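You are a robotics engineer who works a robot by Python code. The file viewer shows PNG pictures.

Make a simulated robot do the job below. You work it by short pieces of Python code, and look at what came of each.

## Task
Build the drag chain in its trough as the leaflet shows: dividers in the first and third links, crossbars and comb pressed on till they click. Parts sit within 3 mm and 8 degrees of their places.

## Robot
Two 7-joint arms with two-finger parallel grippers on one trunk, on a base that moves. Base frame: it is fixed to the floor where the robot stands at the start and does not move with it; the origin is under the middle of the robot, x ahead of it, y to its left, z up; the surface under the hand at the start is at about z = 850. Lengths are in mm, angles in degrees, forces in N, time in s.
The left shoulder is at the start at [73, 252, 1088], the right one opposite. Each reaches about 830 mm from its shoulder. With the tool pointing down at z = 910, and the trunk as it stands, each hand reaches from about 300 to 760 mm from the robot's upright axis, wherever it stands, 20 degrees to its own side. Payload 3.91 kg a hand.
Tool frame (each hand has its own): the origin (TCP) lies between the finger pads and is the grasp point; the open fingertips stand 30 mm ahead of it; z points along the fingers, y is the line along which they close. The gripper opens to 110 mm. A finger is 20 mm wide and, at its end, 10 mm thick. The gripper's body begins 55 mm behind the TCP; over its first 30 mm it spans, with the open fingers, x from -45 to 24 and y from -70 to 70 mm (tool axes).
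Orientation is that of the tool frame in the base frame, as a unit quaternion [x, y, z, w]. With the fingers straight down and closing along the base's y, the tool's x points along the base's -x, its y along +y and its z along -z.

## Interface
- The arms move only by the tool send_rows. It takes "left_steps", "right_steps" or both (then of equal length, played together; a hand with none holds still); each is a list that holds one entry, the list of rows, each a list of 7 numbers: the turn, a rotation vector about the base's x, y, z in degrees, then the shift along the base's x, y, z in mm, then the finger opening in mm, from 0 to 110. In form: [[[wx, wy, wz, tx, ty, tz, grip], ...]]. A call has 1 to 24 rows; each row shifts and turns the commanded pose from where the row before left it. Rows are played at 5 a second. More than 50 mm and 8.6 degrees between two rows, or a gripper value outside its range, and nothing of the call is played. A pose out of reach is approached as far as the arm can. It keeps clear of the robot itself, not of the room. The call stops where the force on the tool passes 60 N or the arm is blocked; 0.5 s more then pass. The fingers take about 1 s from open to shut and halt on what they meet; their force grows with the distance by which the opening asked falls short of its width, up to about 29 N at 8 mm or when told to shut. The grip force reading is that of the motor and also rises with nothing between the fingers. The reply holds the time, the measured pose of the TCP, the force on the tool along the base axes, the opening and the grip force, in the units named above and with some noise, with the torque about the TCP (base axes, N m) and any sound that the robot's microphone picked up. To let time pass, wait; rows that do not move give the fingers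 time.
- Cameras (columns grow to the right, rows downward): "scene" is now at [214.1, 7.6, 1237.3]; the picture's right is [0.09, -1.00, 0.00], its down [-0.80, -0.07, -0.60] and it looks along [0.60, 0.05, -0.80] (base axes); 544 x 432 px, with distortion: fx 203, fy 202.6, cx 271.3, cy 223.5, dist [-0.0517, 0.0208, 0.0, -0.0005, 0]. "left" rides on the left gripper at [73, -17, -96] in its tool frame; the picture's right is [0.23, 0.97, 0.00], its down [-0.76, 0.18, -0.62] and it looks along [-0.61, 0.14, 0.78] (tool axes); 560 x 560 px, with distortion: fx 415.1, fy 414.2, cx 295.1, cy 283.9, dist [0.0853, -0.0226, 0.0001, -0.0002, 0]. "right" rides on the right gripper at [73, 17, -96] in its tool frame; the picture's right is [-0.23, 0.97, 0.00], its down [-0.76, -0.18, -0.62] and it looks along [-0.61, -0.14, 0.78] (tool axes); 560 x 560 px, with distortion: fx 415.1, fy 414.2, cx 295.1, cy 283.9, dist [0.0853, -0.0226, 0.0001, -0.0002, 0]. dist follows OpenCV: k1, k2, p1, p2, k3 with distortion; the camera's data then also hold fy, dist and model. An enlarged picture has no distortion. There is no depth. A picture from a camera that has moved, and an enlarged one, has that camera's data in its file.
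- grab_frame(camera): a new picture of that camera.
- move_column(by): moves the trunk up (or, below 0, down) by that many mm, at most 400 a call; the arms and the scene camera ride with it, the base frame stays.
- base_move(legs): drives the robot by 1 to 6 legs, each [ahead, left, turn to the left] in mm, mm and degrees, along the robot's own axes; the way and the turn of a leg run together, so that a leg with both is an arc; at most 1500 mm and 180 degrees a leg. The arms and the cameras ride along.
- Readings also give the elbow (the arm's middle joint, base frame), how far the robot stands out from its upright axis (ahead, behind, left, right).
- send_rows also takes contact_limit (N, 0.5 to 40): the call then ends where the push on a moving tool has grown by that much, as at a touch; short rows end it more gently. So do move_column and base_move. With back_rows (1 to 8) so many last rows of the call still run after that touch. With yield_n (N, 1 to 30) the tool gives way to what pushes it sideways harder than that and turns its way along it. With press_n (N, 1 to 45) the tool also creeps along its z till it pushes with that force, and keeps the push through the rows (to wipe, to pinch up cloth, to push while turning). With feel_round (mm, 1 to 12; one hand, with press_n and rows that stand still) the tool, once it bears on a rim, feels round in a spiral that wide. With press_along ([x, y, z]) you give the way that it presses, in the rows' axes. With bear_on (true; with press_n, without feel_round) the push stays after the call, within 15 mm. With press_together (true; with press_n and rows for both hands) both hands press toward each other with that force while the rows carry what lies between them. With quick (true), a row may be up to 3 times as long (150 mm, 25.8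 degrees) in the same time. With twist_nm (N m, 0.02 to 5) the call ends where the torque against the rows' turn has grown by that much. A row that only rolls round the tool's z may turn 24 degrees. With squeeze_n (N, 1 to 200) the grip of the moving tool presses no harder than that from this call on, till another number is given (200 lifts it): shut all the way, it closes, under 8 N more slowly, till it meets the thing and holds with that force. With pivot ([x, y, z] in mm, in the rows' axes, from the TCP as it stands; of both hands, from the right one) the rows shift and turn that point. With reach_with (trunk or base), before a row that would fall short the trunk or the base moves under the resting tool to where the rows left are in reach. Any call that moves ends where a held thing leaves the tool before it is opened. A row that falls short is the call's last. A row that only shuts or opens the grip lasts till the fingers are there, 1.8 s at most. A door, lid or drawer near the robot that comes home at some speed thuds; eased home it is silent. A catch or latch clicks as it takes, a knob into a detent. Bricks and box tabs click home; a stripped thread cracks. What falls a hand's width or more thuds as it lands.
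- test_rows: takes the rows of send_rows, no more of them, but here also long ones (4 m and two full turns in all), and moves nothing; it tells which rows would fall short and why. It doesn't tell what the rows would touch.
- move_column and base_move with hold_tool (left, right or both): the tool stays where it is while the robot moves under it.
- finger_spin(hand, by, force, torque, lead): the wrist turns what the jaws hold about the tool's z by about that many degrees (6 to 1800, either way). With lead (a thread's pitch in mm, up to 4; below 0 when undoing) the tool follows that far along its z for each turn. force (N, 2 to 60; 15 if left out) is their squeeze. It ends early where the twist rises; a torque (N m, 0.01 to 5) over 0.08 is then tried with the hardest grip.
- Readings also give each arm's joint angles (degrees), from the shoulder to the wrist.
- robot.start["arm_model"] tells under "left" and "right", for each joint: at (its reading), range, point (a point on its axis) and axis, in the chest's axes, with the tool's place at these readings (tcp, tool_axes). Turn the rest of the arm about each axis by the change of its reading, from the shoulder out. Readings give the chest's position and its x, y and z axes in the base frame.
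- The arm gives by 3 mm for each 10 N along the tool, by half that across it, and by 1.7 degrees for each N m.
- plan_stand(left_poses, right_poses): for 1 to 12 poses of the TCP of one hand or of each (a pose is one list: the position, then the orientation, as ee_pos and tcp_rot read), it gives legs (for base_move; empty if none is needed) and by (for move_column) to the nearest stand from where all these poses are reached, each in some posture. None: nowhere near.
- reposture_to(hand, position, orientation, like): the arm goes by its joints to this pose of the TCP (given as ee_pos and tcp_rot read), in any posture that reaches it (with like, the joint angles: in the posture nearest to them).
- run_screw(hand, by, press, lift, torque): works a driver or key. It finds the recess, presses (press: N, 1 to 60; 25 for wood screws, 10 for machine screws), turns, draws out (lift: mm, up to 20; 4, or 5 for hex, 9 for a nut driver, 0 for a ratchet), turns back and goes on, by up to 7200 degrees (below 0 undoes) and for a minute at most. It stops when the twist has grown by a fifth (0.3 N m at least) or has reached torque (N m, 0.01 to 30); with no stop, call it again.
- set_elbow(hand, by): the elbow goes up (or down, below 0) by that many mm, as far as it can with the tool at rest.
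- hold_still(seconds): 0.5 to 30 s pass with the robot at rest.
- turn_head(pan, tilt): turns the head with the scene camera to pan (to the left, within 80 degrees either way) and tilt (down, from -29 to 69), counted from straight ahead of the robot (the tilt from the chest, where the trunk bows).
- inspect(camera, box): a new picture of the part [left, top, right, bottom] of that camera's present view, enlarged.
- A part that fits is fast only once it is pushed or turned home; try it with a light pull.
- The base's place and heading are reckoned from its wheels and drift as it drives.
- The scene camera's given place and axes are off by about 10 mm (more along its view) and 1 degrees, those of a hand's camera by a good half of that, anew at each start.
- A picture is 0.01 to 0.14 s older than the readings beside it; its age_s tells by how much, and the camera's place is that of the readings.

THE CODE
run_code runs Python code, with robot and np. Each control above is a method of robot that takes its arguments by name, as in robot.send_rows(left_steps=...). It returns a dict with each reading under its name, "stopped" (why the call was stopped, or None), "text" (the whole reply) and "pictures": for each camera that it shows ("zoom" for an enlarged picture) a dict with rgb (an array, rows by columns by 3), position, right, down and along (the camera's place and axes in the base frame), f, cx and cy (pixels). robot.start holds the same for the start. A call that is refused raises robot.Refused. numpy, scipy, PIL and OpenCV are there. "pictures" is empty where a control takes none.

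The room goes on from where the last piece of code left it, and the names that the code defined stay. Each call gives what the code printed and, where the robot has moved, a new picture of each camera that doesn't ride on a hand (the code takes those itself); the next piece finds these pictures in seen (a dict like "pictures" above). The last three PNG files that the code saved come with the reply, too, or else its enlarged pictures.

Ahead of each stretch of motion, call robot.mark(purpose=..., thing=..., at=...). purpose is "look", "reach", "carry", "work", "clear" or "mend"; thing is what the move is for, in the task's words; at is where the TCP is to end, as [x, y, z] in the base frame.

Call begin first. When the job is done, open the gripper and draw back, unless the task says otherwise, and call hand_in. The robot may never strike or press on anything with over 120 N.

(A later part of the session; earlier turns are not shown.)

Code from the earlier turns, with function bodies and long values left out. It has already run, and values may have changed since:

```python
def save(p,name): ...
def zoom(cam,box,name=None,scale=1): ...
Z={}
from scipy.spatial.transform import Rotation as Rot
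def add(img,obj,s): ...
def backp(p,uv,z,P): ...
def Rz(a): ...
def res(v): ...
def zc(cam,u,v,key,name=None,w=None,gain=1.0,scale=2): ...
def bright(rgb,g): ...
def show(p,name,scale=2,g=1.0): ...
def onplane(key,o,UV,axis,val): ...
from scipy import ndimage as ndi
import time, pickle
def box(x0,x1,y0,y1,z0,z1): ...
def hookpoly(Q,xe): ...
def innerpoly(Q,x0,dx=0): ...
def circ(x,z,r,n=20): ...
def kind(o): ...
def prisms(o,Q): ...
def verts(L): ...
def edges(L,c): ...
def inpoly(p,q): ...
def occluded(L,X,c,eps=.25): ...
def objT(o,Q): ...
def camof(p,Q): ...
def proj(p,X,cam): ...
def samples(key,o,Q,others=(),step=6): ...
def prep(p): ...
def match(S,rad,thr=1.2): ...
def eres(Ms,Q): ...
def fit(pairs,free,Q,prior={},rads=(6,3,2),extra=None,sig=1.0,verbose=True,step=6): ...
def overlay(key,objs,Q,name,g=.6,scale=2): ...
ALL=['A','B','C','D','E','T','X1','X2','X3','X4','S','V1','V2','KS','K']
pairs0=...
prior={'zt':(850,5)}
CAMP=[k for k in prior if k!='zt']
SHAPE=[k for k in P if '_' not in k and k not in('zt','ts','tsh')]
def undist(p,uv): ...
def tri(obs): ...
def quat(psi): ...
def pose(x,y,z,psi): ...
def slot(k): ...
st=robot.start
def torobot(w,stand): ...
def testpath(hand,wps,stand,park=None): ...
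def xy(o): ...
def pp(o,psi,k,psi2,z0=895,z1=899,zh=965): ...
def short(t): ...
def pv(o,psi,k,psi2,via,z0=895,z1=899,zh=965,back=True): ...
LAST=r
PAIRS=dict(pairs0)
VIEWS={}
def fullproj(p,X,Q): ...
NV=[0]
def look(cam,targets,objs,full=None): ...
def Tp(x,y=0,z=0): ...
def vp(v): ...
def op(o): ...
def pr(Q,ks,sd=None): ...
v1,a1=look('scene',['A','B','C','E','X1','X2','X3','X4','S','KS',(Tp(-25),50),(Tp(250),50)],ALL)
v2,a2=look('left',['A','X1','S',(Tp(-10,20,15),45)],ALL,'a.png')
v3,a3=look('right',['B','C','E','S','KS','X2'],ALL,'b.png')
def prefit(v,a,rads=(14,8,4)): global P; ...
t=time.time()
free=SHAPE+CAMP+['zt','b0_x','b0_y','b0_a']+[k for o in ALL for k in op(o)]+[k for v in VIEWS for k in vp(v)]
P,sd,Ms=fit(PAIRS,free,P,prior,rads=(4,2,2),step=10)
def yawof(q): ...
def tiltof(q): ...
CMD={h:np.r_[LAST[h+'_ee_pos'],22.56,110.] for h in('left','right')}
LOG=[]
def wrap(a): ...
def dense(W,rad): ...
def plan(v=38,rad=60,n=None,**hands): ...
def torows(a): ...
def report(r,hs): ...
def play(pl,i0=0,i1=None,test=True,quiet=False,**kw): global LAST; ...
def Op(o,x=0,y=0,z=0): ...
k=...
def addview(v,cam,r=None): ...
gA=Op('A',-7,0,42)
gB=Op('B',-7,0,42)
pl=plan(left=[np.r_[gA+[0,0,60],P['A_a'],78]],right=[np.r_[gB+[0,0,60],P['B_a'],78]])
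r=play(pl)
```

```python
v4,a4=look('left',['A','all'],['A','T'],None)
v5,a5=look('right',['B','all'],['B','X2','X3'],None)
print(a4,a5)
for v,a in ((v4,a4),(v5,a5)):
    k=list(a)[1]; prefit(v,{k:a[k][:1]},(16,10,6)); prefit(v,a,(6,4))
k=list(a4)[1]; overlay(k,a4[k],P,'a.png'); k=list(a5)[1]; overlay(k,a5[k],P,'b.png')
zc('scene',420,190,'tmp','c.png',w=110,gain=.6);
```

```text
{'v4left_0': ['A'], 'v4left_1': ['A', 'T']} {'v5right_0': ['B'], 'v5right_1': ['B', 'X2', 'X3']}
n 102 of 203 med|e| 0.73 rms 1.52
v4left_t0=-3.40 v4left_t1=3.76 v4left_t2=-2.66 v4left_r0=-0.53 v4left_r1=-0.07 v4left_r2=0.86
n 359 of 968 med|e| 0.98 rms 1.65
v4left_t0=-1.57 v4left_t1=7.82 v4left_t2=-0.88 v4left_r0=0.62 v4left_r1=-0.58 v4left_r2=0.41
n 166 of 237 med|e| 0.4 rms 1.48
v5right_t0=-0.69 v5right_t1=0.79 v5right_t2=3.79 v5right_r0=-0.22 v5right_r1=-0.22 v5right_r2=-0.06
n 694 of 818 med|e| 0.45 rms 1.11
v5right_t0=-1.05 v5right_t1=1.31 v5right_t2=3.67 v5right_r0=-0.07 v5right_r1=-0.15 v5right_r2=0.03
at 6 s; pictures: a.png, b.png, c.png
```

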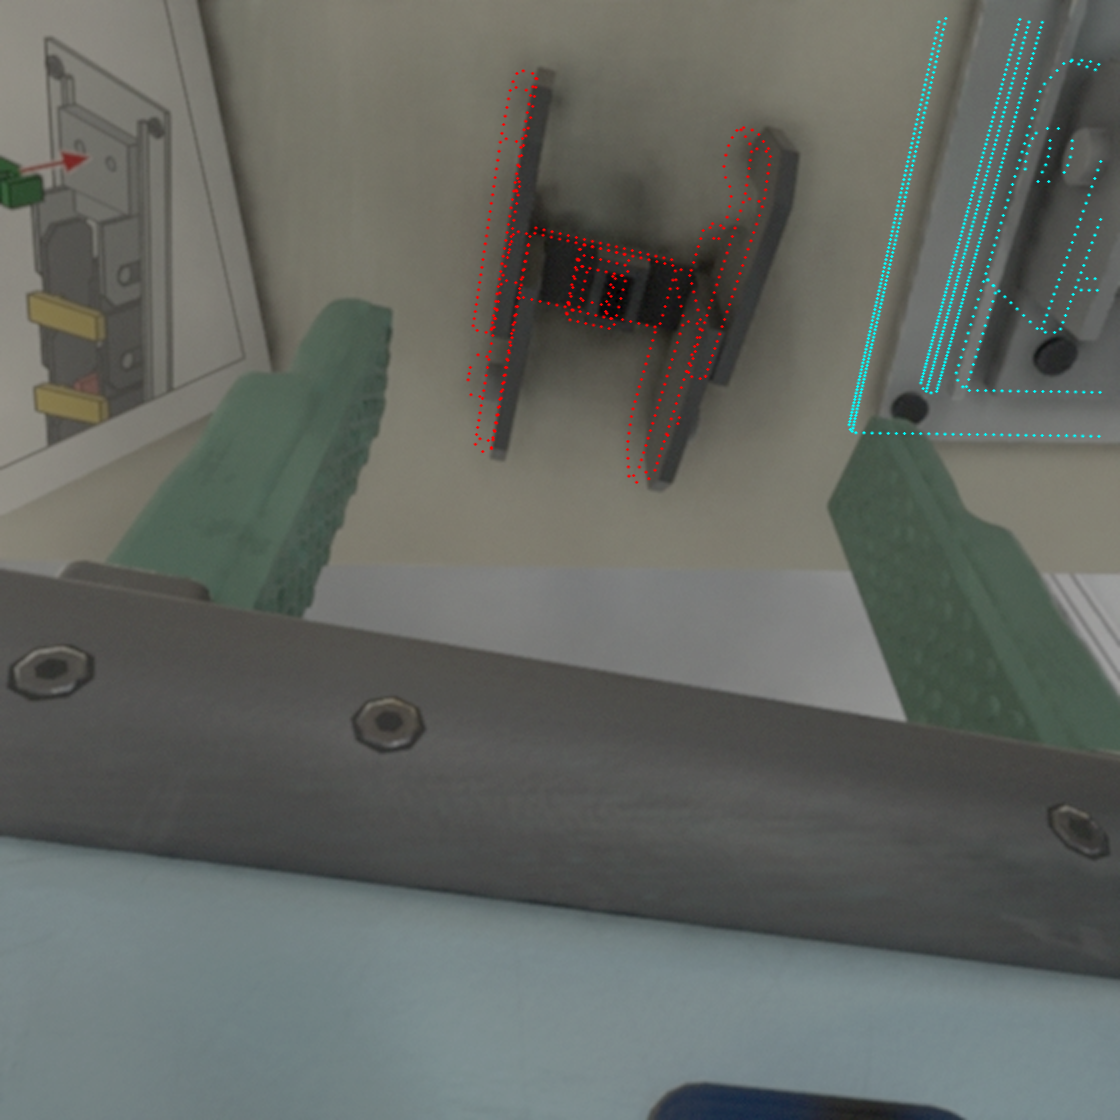

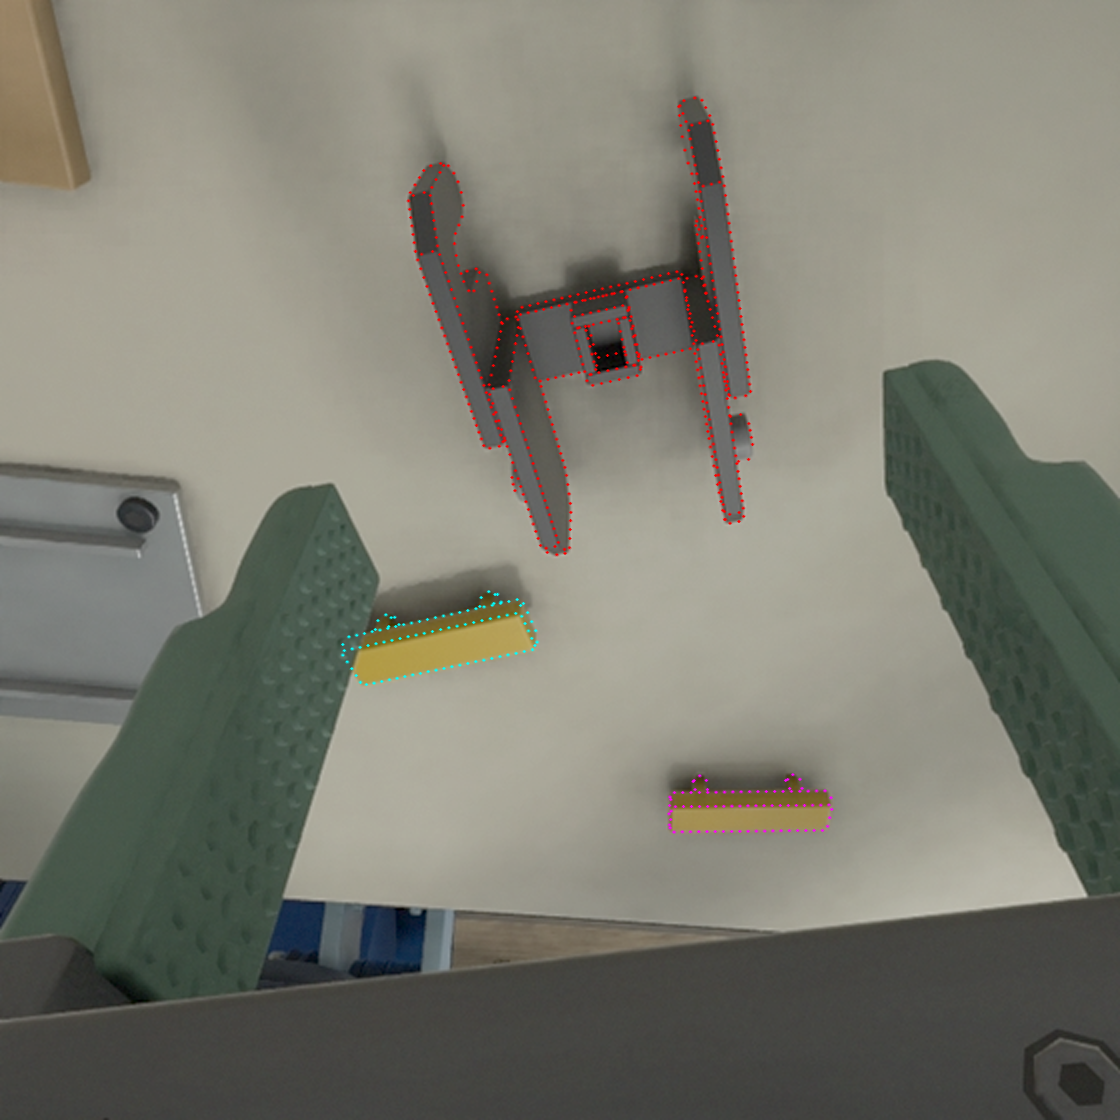

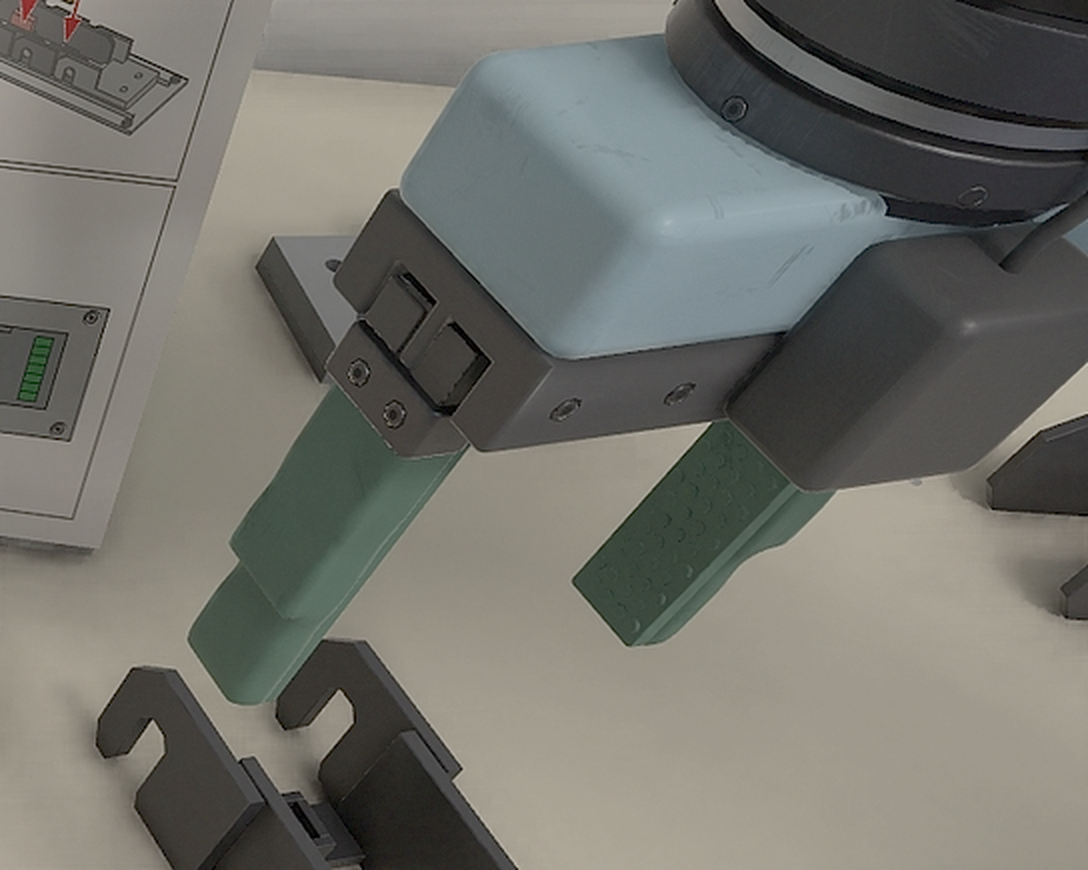

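```python
def coarse(key,objs,Q,R=30):
    p=Z[key]; g,fm=prep(p); Ss=[s for s in (samples(key,o,Q,objs,6) for o in objs) if s]
    u=np.vstack([s['u'] for s in Ss]); n=np.vstack([s['n'] for s in Ss])
    gy,gx=np.gradient(ndi.gaussian_filter(g,(.8,.8,0)),axis=(0,1)); h,w=g.shape[:2]; best=(-1,0,0); ui=u.round().astype(int)
    for dx in range(-R,R+1):
        x=np.clip(ui[:,0]+dx,0,w-1)[None]; dys=np.arange(-R,R+1); y=np.clip(ui[None,:,1]+dys[:,None],0,h-1)
        a=np.linalg.norm(gx[y,x]*n[None,:,:1]+gy[y,x]*n[None,:,1:],axis=-1); sc=(np.minimum(a,6)*~fm[y,x]).mean(1); k=sc.argmax()
        if sc[k]>best[0]: best=(sc[k],dx,dys[k])
    Rr,t=objT(objs[0],Q); dep=proj(p,Ss[0]['X']@Rr.T+t,camof(p,Q))[1].mean()
    return np.array(best[1:])*dep/p['f']
def prefit(v,a,rads=(6,4,3),main=None):
    global P
    for k in vp(v): P[k]=0.
    k=list(a)[-1]; d=coarse(k,main or a[k][:1],P); P[v+'_t0']-=d[0]; P[v+'_t1']-=d[1]
    pri={k:(P[k],3 if '_t' in k else .3) for k in vp(v)}
    P,sd,_=fit({k:a[k]},vp(v),P,pri,rads=rads,step=8,verbose=False)
    P,sd,_=fit(a,vp(v),P,pri,rads=rads[1:],step=8); pr(P,vp(v))
prefit(v4,a4); a5[list(a5)[1]]+=['T','S']; prefit(v5,a5)
PAIRS.update(a4); PAIRS.update(a5)
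FOBS=[('v5right_1',1,-1,331,484),('v5right_1',-1,-1,379,580),('v5right_1',1,1,885,372),('v5right_1',-1,1,885,484),('v4left_1',1,-1,391,309),('v4left_1',1,1,875,417),('v4left_1',-1,1,828,505)]
P.update(fw=10,fz=30,fo=0); prior.update(fw=(10,1),fz=(30,1),fo=(0,1))
def mount(h):
    s=-1 if h=='left' else 1; al=np.array([-.6068,-.1416*s,.7822]); al/=np.linalg.norm(al); rt=np.cross(al,[0,0,1.]); rt/=np.linalg.norm(rt)
    return np.array([73,17*s,-96.]),np.stack([rt,np.cross(al,rt),al],1)
print(mount('left')[1].T.round(2))
def camtool(h,Q):
    c,R=mount(h); return c+R@[Q[h+'_t%d'%i] for i in range(3)],R@Rot.from_rotvec(np.radians([Q[h+'_r%d'%i] for i in range(3)])).as_matrix()
def fextra(Q):
    out=[]
    for k,sx,sy,U,V in FOBS:
        p=Z[k]; h=p['cam']; o=VIEWS[p['view']]['read'][h+'_opening']
        u,_=proj(p,np.array([[sx*Q['fw'],sy*(o/2+Q['fo']),Q['fz']]]),camtool(h,Q)); out+=list((u[0]-((np.array([U,V])+.5)/2-.5))/1.5)
    return out
def fuse(v):
    V=VIEWS[v]; h=V['cam']
    if h=='scene' or V.get('fused'): return
    r=V['read']; Rt=Rot.from_quat(r[h+'_tcp_rot']).as_matrix(); c,Rm=mount(h); V['fused']=True
    for k,p in Z.items():
        if p.get('view')==v:
            camof(p,P); u,s,vt=np.linalg.svd(p['Rc']+Rt@Rm); p['Rc']=u@vt; Rt2=p['Rc']@Rm.T
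            p['position']=(np.array(p['position'])+r[h+'_ee_pos']+Rt2@c)/2; V['tcp']=p['position']-Rt2@c; V['Rt']=Rt2
    for k in vp(v): prior[k]=(0,.5 if '_t' in k else .1)
for v in VIEWS: fuse(v)
def globalfit(rads=(3,2),shape=True):
    global P
    objs=sorted({o for a in PAIRS.values() for o in a}); vs=sorted({Z[k]['view'] for k in PAIRS})
    free=(SHAPE if shape else [])+CAMP+['zt','b0_x','b0_y','b0_a','fw','fz','fo']+[k for o in objs for k in op(o)]+[k for v in vs for k in vp(v)]
    P,sd,Ms=fit(PAIRS,free,P,prior,rads=rads,step=10,extra=fextra,sig=1.5)
    pr(P,CAMP+['zt','b0_x','b0_y','b0_a','fw','fz','fo'],sd)
    for v in vs: print(v,np.round([P[k] for k in vp(v)],2))
    return sd
globalfit((3,2,2)); pr(P,SHAPE); pr(P,[k for o in ALL for k in op(o)]); print(np.round(fextra(P),1))
k=list(a4)[1]; overlay(k,a4[k],P,'a.png');
```

```text
n 806 of 1165 med|e| 0.3 rms 0.62
v4left_t0=-7.18 v4left_t1=2.74 v4left_t2=4.55 v4left_r0=0.04 v4left_r1=-0.29 v4left_r2=0.49
n 919 of 1175 med|e| 0.39 rms 0.97
v5right_t0=-1.26 v5right_t1=1.22 v5right_t2=3.60 v5right_r0=-0.10 v5right_r1=-0.09 v5right_r2=0.08
[[ 0.23  0.97 -0.  ]
 [-0.76  0.18 -0.62]
 [-0.61  0.14  0.78]]
n 13286 of 16064 med|e| 0.27 rms 0.56
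scene_t0=1.82(0.65) scene_r0=-0.20(0.11) scene_t1=0.52(0.84) scene_r1=-0.01(0.11) scene_t2=2.98(1.06) scene_r2=0.54(0.12) left_t0=-6.38(0.32) left_r0=-0.05(0.08) left_t1=6.50(0.68) left_r1=-0.06(0.08) left_t2=-3.41(0.95) left_r2=-0.43(0.08) right_t0=-2.76(0.24) right_r0=0.26(0.06) right_t1=-6.34(0.64) right_r1=-0.07(0.07) right_t2=14.45(0.92) right_r2=-0.19(0.08) zt=851.15(1.14) b0_x=0.40(0.54) b0_y=1.09(0.66) b0_a=0.32(0.07) fw=9.63(0.21) fz=29.78(0.93) fo=1.41(0.26)
v0left [-0.05 -0.06  0.84 -0.06  0.02  0.12]
v0right [ 0.03 -0.05 -0.35 -0.04  0.09 -0.06]
v0scene [ 0.2   0.34 -0.3   0.   -0.05 -0.05]
v1scene [-0.19 -0.34  0.31 -0.01  0.05  0.07]
v2left [ 0.7  -0.28 -1.02  0.1   0.18 -0.31]
v3right [-0.04  0.39  0.45  0.04 -0.08  0.01]
v4left [-0.46 -0.18 -0.23  0.03 -0.17  0.16]
v5right [ 0.13  0.11  0.26 -0.04 -0.    0.04]
xo=6.08 xi=6.03 yo1=22.49 yo2=26.45 yi1=17.99 yi2=21.96 H=33.65 c=7.91 xt=32.96 xh=40.80 xq=32.85 xp=40.86 xpin=24.95 ypin=26.35 zp=17.00 sx=7.93 sy=5.89 sh=11.78 t0=74.59 t1=289.37 tw=45.80 fb=31.00 tt=3.60 xe=6.03 xb=42.90 hb=11.80 xhole=28.97 yh=11.98 bw=6.75 bl=25.95 bh=13.23 sl=54.87 sw=21.87 sz=7.21 dl=11.73 dw=2.78 dh=36.84 db=16.51 kw=19.93 kl=29.59 kz=12.29 cw=5.87 cl=21.72 ch=33.89 xs=24.99 slot=5.61 hc=5.66 hcx=4.20 xqb=34.67 cb=7.87 rp=4.96 wx=7.99 wz=4.06 six=5.39 siy=3.46 ew=8.47 rh=3.37 r0=59.88 r1=279.48 rz=4.85 ry1=27.88 ry2=30.55 fb2=57.48 fbz=8.03 bz=7.14 lw=5.97 ly1=13.64 ly2=17.59 ctw=5.61 cz=22.84
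A_x=441.90 A_y=369.19 A_a=95.43 B_x=553.89 B_y=-39.78 B_a=-142.41 C_x=758.76 C_y=-240.33 C_a=111.29 D_x=484.18 D_y=-314.88 D_a=165.08 E_x=777.11 E_y=-56.00 E_a=117.46 T_x=340.58 T_y=302.27 T_a=-72.53 X1_x=458.14 X1_y=267.70 X1_a=-23.41 X2_x=455.47 X2_y=-35.10 X2_a=40.93 X3_x=425.29 X3_y=-152.15 X3_a=26.02 X4_x=245.21 X4_y=292.57 X4_a=3.51 S_x=542.90 S_y=125.23 S_a=-72.52 V1_x=533.76 V1_y=153.59 V1_a=-72.52 V2_x=551.71 V2_y=96.59 V2_a=-72.14 KS_x=614.34 KS_y=-302.36 KS_a=-72.49 K_x=614.14 K_y=-302.25 K_a=-72.60
[-0.2 -0.2 -0.5 -0.4 -0.1 -0.4  0.6  0.2  0.8  0.2 -1.1  0.3 -0.3  0.7]
at 6 s; pictures: a.png
```

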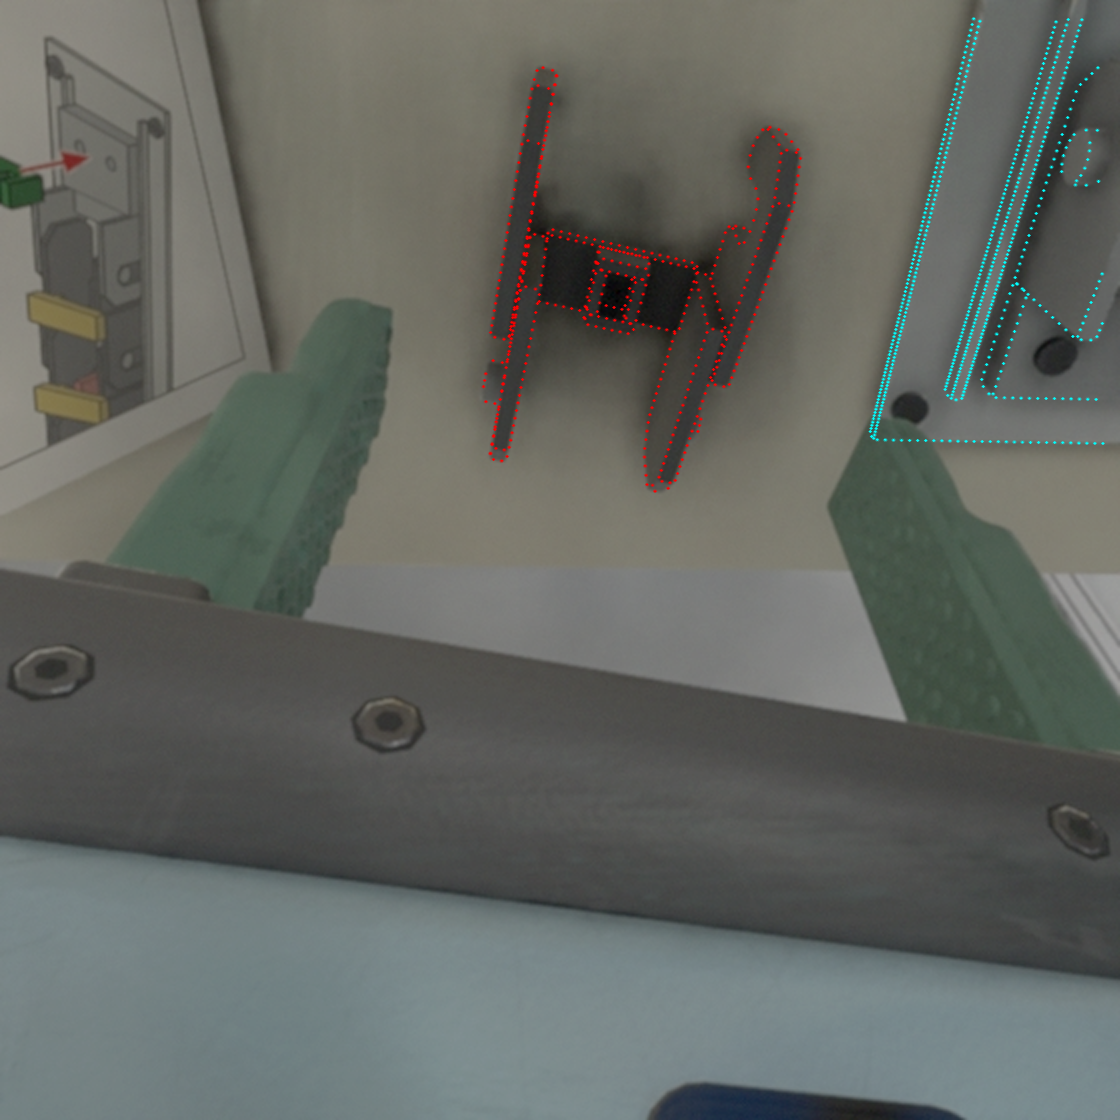

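```python
def toolof(v,Q=None):
    Q=Q or P; p=next(p for p in Z.values() if p.get('view')==v); C,Rc=camof(p,Q); c,Rm=camtool(p['cam'],Q); Rt=Rc@Rm.T; return Rt,C-Rt@c
def yawR(R): return np.degrees(np.arctan2(-R[0,1],R[1,1]))
def offs(v):
    Rt,t=toolof(v); c=VIEWS[v]['cmd']; return np.r_[t-c[:3],wrap(yawR(Rt)-c[3])]
print(offs(v4),offs(v5))
def near(a,ref): return ref+wrap(a-ref)
def grip(n=1,**h):
    return {k:np.array([CMD[k]]+[np.r_[CMD[k][:4],g]]*n) for k,g in h.items()}
def addgrip(pl,**h):
    return {k:np.vstack([p,np.r_[p[-1,:4],h.get(k,p[-1,4])]]) for k,p in pl.items()}
o=offs(v4); g=np.r_[Op('A',-7,0,42),P['A_a']]-o
robot.mark(purpose='reach',thing='first link',at=[float(x) for x in g[:3]])
pl=plan(v=24,rad=25,left=[np.r_[g+[0,0,32,0],72],np.r_[g,66]])
r=play(addgrip(pl,left=0))
v6,a6=look('left',['A','all'],['A','T'],'a.png')
```

```text
[ 0.91712344  0.00452628  1.18171672 -0.26441389] [-0.39559965 -2.00944151 -0.5236607   0.02106483]
left pos [439.8, 360.9, 892.3] err [-1.8 -1.3  0.3] yawerr 0.14 tilt [-0.01  0.16] F [-0.2, 0.0, 0.1] T [0.01, -0.01, -0.02] open 7.7 gf 28.7 J [ 128.   33. -102.   94.  -84.   82.  -48.]
t 8.4 stopped None chest [51.3, 19.3, 1097.4] ["left joints allow a turn about the tool's z of: [120.0, -220.0]"]
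at 8 s; pictures: scene, a.png
```

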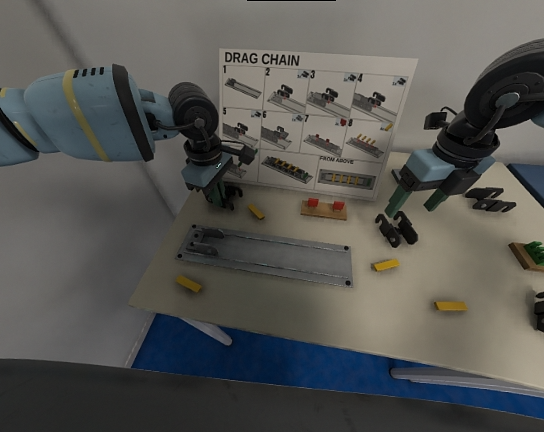

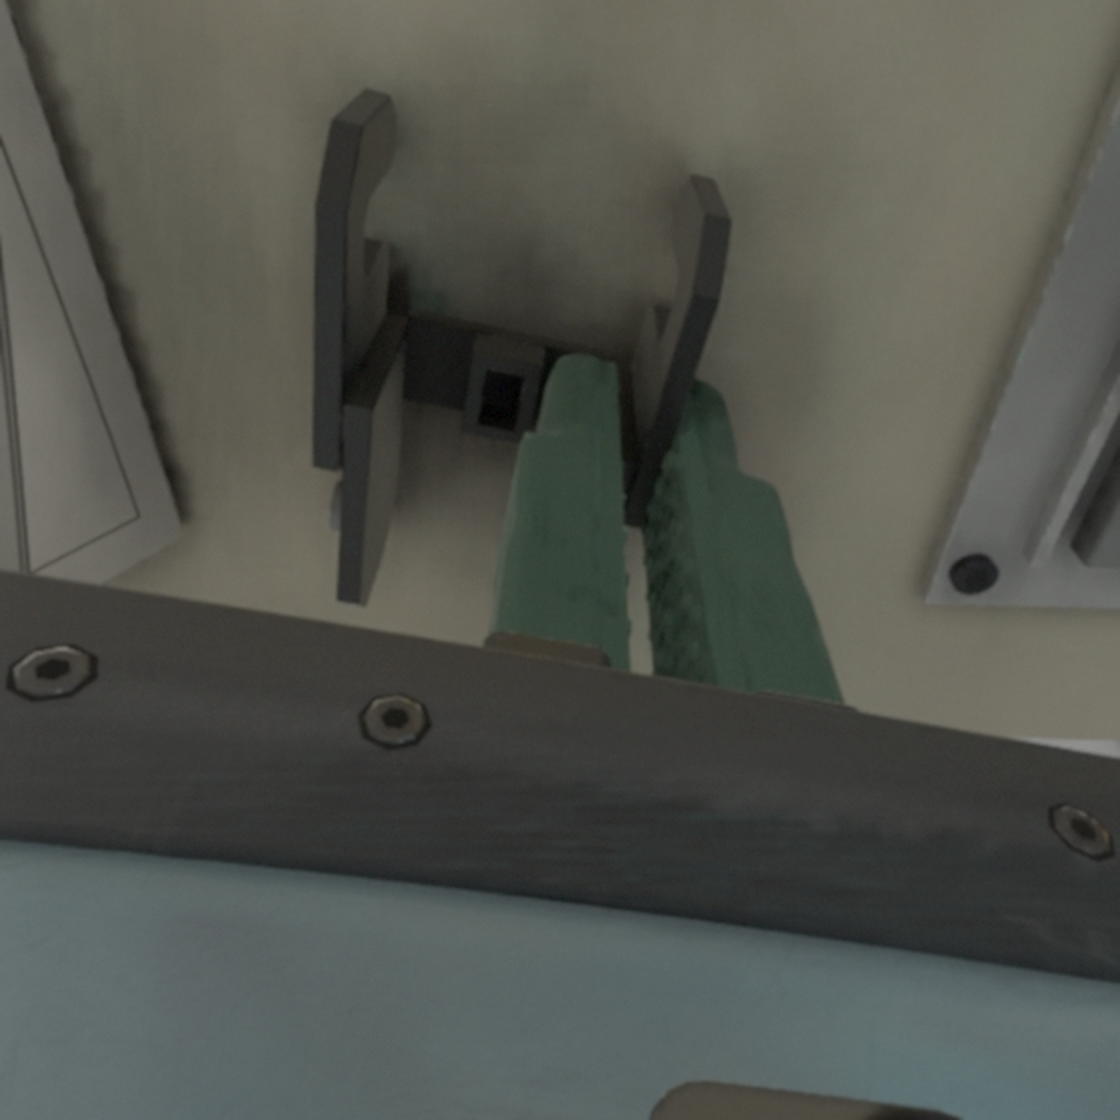

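```python
print(np.round(torows(addgrip(pl,left=0)['left']),1)); print(r['text'])
def newobj(n,x,y,a,z=None):
    P[n+'_x'],P[n+'_y'],P[n+'_a']=float(x),float(y),float(a)
    if z is not None: P[n+'_z']=float(z); P[n+'_rx']=0.; P[n+'_ry']=0.
q=Op('A',0,-22); newobj('A@1',q[0],q[1],P['A_a'],P['zt'])
fuse(v6); k=list(a6)[1]
def fitobj(n,pairs,rads=(6,4,3,2),co=True,pri=None,R=20):
    global P
    k=list(pairs)[-1]
    if co:
        d=coarse(k,[n],P,R); Rc=camof(Z[k],P)[1]; w=Rc@[d[0],d[1],0]; ray=objT(n,P)[1]+[0,0,20]-camof(Z[k],P)[0]; w=w-ray*w[2]/ray[2]; P[n+'_x']+=w[0]; P[n+'_y']+=w[1]
    pr_={k:(P[k],3) for k in op(n)}; pr_.update(pri or {})
    P,sd,_=fit(pairs,op(n),P,pr_,rads=rads); pr(P,op(n),sd)
fitobj('A@1',{k:['A@1','T']})
print(objT('A',P)[0].T@(objT('A@1',P)[1]-objT('A',P)[1]))
overlay(k,['A@1','T'],P,'a.png')
zc('scene',220,190,'tmp','b.png',gain=.5); overlay('tmp',['A@1'],P,'b.png',g=.5)
zc('left',300,230,'tmp2','c.png',w=200,gain=.5);
```

```text
[[  0.    0.    0.1   0.1  -1.2  -8.   76.3]
 [  0.    0.    0.3   0.3  -2.2 -16.   73.1]
 [  0.    0.    0.1   0.1  -0.9 -16.1  69.9]
 [  0.    0.    0.    0.   -0.  -16.1  66.9]
 [  0.    0.    0.    0.    0.   -4.8  66. ]
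 [  0.    0.    0.    0.    0.    0.    0. ]]
t: 8.4
left_ee_pos: [439.8, 360.9, 892.3]
left_tcp_rot: [0.742, -0.67, -0.001, 0.001]
left_wrist_force: [-0.2, 0.0, 0.1]
left_ft_torque: [0.01, -0.01, -0.02]
left_opening: 7.7
left_grip_force: 28.7
left_joint angles: [128.4, 33.3, -101.6, 93.7, -83.9, 82.4, -47.6]
left_elbow: [180.9, 519.2, 1120.4]
right_ee_pos: [557.1, -36.6, 953.3]
right_tcp_rot: [0.947, 0.322, -0.002, 0.001]
right_wrist_force: [-0.5, -0.9, 0.7]
right_ft_torque: [0.0, 0.0, 0.02]
right_opening: 80.0
right_grip_force: 0.0
right_joint angles: [143.1, 48.4, -109.8, 106.4, -76.4, 83.5, 39.7]
right_elbow: [465.7, -328.6, 1170.5]
left joints allow a turn about the tool's z of: [120.0, -220.0]
trunk travel left (down, up): [-352.0, 162.0]
robot x, y, heading: [1.3, 0.3, 22.5]
stands out: [607.0, 306.0, 482.0, 557.0]
chest position: [51.3, 19.3, 1097.4]
chest axes: [[0.7941, 0.331, -0.5098], [-0.3847, 0.923, 0.0], [0.4705, 0.1961, 0.8603]]
head pan, tilt: [5.2, 53.0]
n 469 of 711 med|e| 0.43 rms 0.83
A@1_x=463.24(0.06) A@1_y=364.67(0.08) A@1_a=96.37(0.07) A@1_z=850.54(0.14) A@1_rx=-0.22(0.14) A@1_ry=0.23(0.25)
[ -6.51828767 -20.81353144  -0.61215179]
at 8 s; pictures: a.png, b.png, c.png
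```

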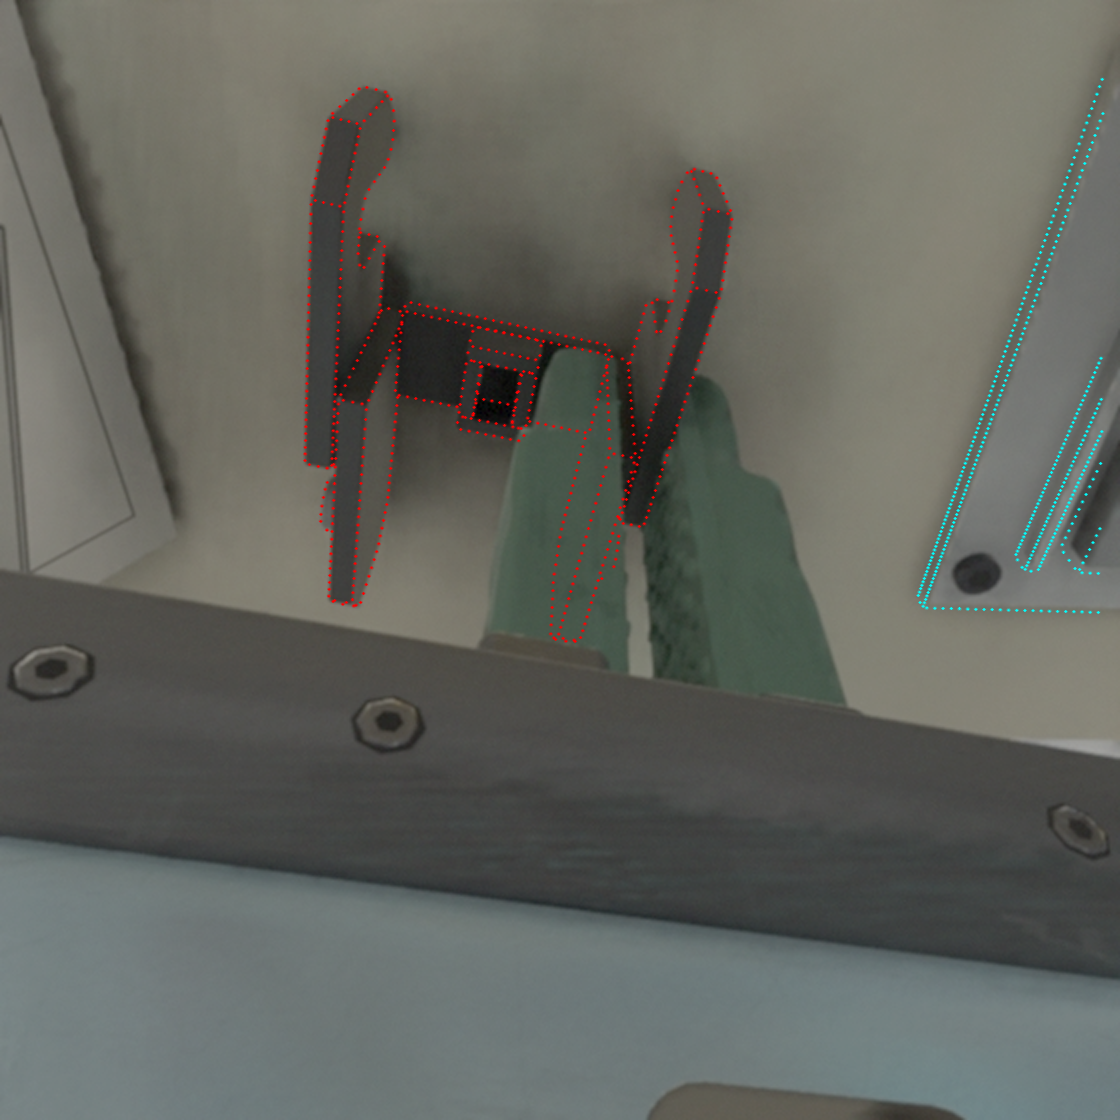

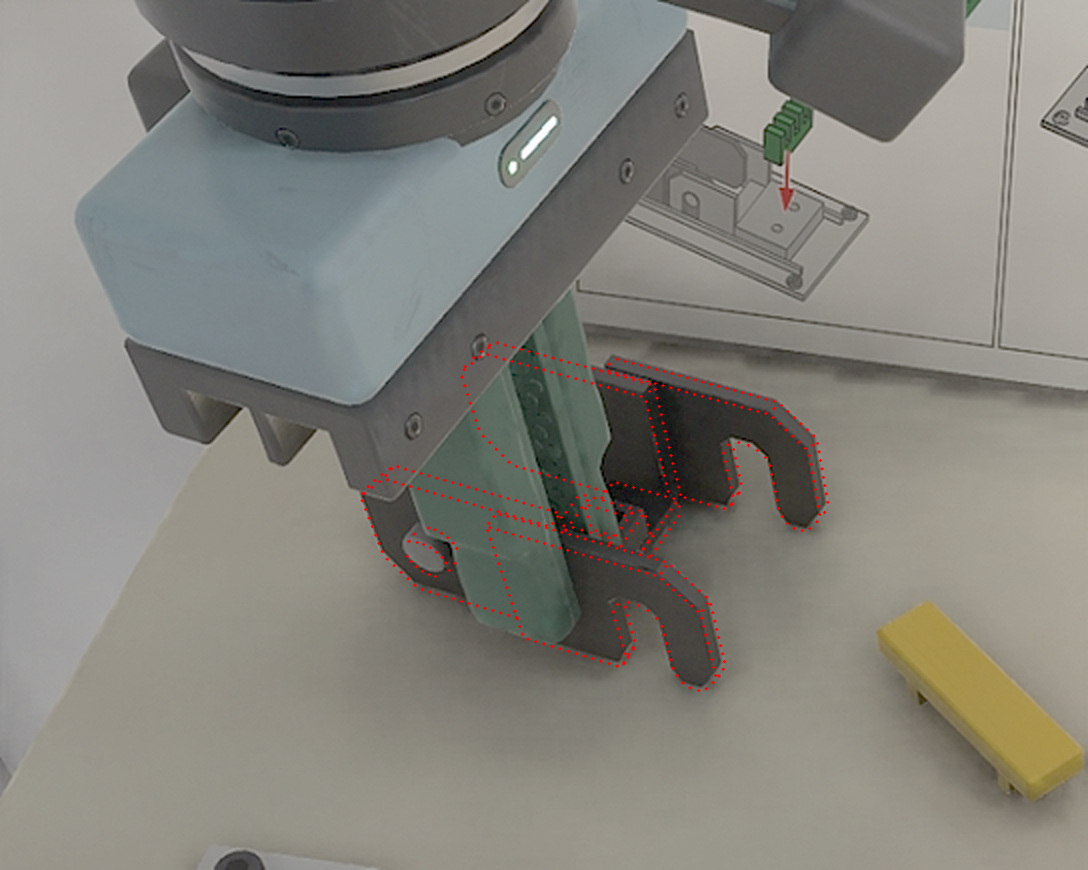

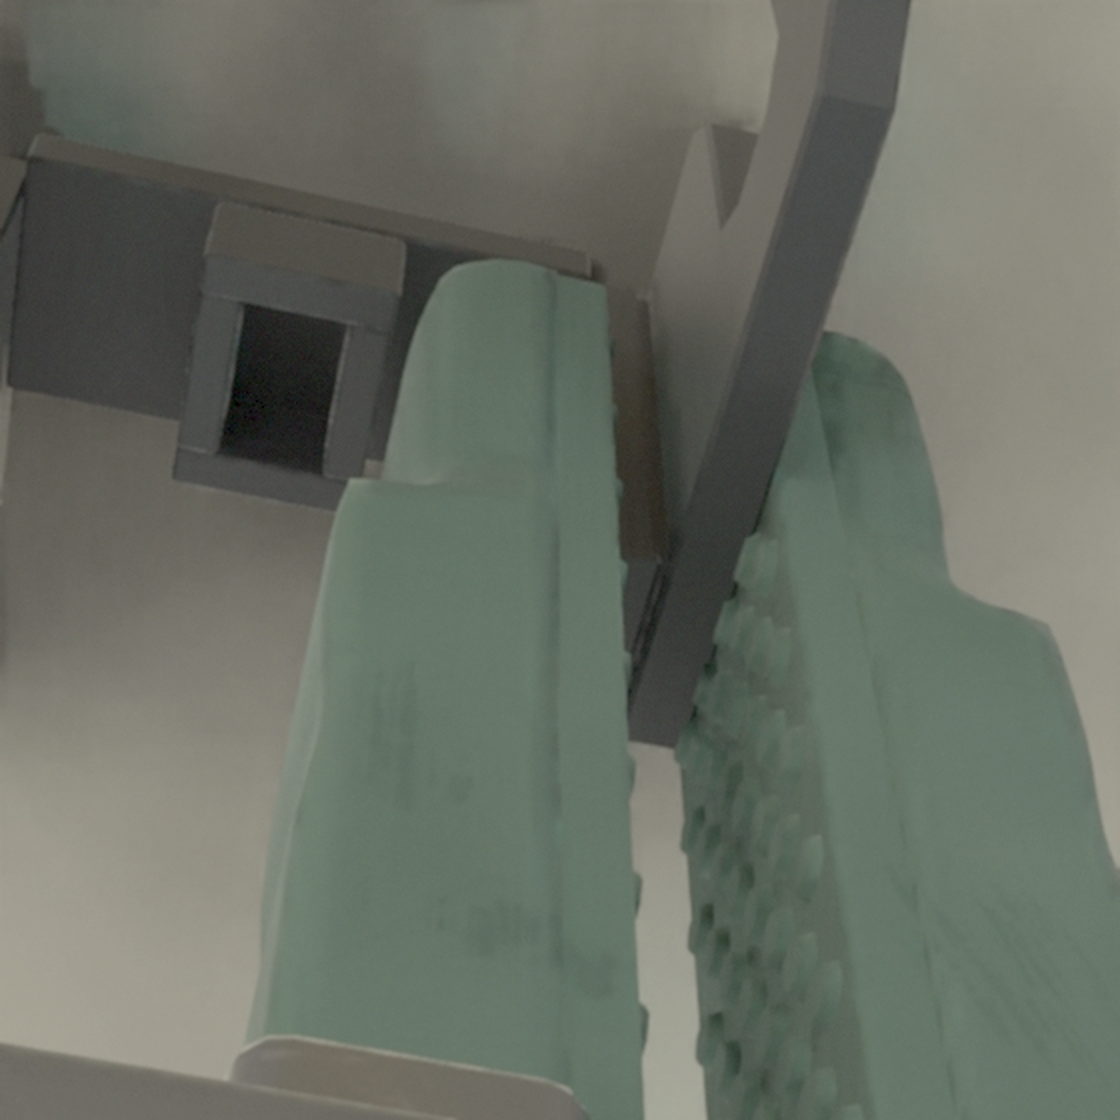

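```python
RT,tT=objT('T',P)
for ob in [[('dv',(1059,184)),('L_a',(398,925))],[('dv',(376,134)),('L_a',(925,1004))]]:
    X=tri(ob); print((RT.T@(X-tT)).round(1))
print('leaflet corner',RT.T@(backp(Z[k],(87,268),P['zt']+3,P)-tT),'link',RT.T@(Op('A@1',-7)-tT))
o=offs(v6); print(o)
g=np.r_[Op('A@1',-6,0,0)[:2],0,P['A@1_a']]-o; g[2]=CMD['left'][2]; g[3]=CMD['left'][3]+.4; print(g,CMD['left'])
robot.mark(purpose='mend',thing='first link',at=[float(x) for x in g[:3]])
r=play(grip(left=16))
c=CMD['left'].copy()
pl=plan(v=16,rad=8,left=[c+[0,0,32,0,0],np.r_[g+[0,0,32,0],64]])
pl['left'][:,4]=np.where(pl['left'][:,2]>c[2]+29,64,16); print(pl['left'].round(1))
r=play(pl)
v7,a7=look('left',['A@1','all'],['A@1','T'],None); fuse(v7); k=list(a7)[1]
fitobj('A@1',{k:['A@1','T']}); overlay(k,['A@1','T'],P,'a.png'); print(offs(v7))
```

```text
[359.9 191.2   1.3]
[211.8 210.3  28.1]
leaflet corner [-61.1909912  203.70493024  -0.5990588 ] link [-15.84535222 134.38301695  -4.18328406]
[-0.90881695 -1.19612687  0.24240266  0.12782867]
[464.80946599 359.90808632 891.96659373  96.09493485] [441.64347229 362.22104596 891.96659373  95.69493485   0.        ]
left pos [439.8, 360.9, 892.3] err [-1.8 -1.3  0.3] yawerr 0.14 tilt [-0.01  0.16] F [-0.9, 0.4, 1.0] T [0.01, -0.03, 0.03] open 15.7 gf 0.1 J [ 128.   33. -102.   94.  -84.   82.  -48.]
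t 9.0 stopped None chest [51.3, 19.3, 1097.4] ["left joints allow a turn about the tool's z of: [120.0, -220.0]"]
[[441.6 362.2 892.   95.7  16. ]
 [441.6 362.2 896.8  95.7  16. ]
 [441.6 362.2 906.4  95.7  16. ]
 [441.6 362.2 916.   95.7  16. ]
 [447.4 361.6 923.8  95.8  64. ]
 [460.8 360.3 924.   96.   64. ]
 [464.8 359.9 924.   96.1  64. ]]
left pos [464.7, 359.8, 926.1] err [-0.1 -0.1  2.1] yawerr 0.07 tilt [-0.09  0.08] F [-0.2, 0.2, 0.0] T [0.02, 0.0, 0.0] open 63.6 gf 0.0 J [130.  30. -99.  87. -81.  86. -50.]
t 10.5 stopped None chest [51.2, 19.3, 1097.4] ["left joints allow a turn about the tool's z of: [120.0, -240.0]"]
n 399 of 587 med|e| 0.22 rms 0.49
A@1_x=464.04(0.11) A@1_y=364.74(0.12) A@1_a=96.31(0.08) A@1_z=850.84(0.21) A@1_rx=0.04(0.21) A@1_ry=0.09(0.30)
[-0.07842076 -0.12119654  1.55621417  0.11517054]
at 11 s; pictures: scene, a.png
```

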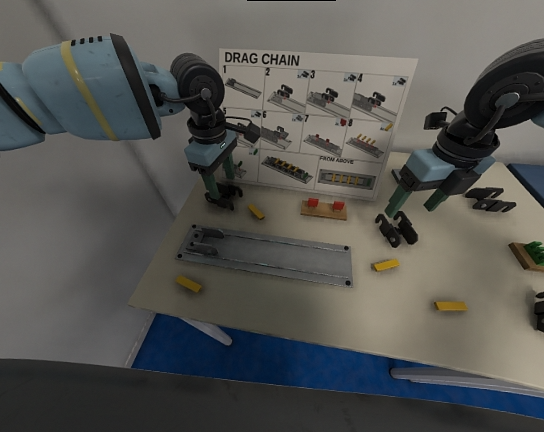

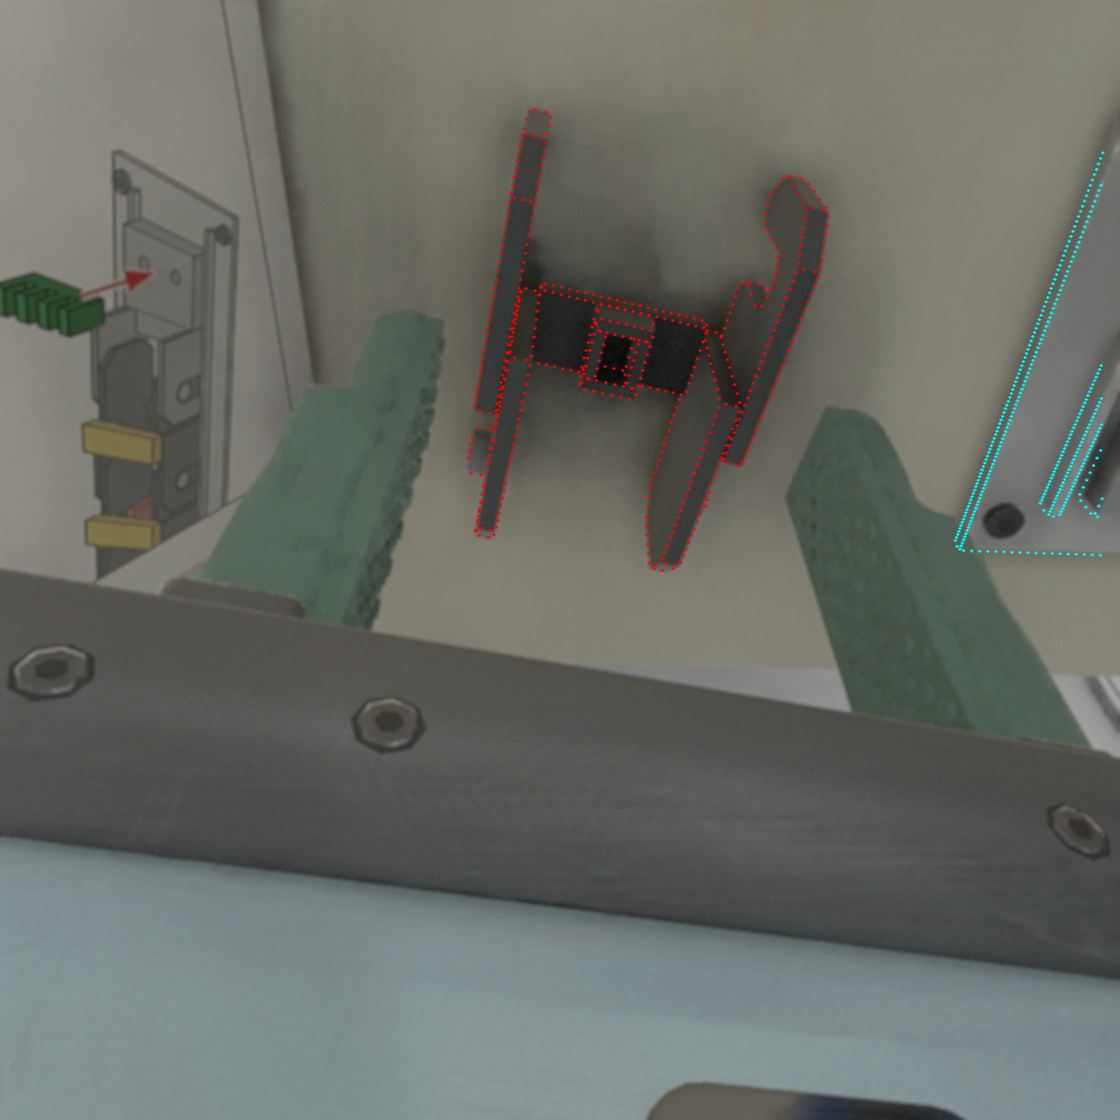

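```python
g=np.r_[Op('A@1',-6,0,0)[:2],892.5,P['A@1_a']-.1]+[.3,.3,0,0]
r=play(plan(v=20,left=[np.r_[g,64]]))
r=play(grip(left=47))
v8,a8=look('left',['A@1','all'],['A@1','T'],None); fuse(v8); k=list(a8)[1]
newobj('A@2',P['A@1_x'],P['A@1_y'],P['A@1_a'],P['zt'])
fitobj('A@2',{kk:['A@2'] for kk in a8}); overlay(k,['A@2','T'],P,'a.png'); print(offs(v8))
def inhand(v,o):
    Rt,t=toolof(v); R,p=objT(o,P); F=np.diag([-1,1,-1.]); Rh=Rt@F
    return (Rh.T@(p-t)).round(2),Rot.from_matrix(Rh.T@R).as_rotvec(degrees=True).round(2)
print(inhand(v8,'A@2'))
```

```text
left pos [464.0, 358.2, 893.6] err [-1.  -0.9  1.1] yawerr -0.05 tilt [-0.01  0.16] F [0.0, 1.3, 0.6] T [-0.01, -0.01, -0.02] open 63.6 gf 0.1 J [ 128.   30. -102.   87.  -83.   82.  -50.]
t 11.6 stopped None chest [51.0, 21.6, 1100.4] ["left joints allow a turn about the tool's z of: [120.0, -220.0]"]
left pos [464.0, 358.3, 893.8] err [-1.  -0.8  1.3] yawerr -0.05 tilt [-0.01  0.16] F [0.5, -0.2, -0.2] T [0.0, -0.01, 0.0] open 52.4 gf 17.2 J [ 128.   30. -102.   87.  -83.   82.  -50.]
t 12.7 stopped None chest [50.8, 21.6, 1100.4] ["left joints allow a turn about the tool's z of: [120.0, -220.0]"]
n 907 of 1384 med|e| 0.23 rms 0.52
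A@2_x=464.21(0.03) A@2_y=364.49(0.03) A@2_a=96.39(0.02) A@2_z=851.67(0.05) A@2_rx=-0.00(0.05) A@2_ry=0.06(0.08)
[-0.41074879 -0.5628919   1.29089757  0.00313515]
(array([  5.96,  -0.41, -42.12]), array([-0.19,  0.08,  0.17]))
at 13 s; pictures: scene, a.png
```

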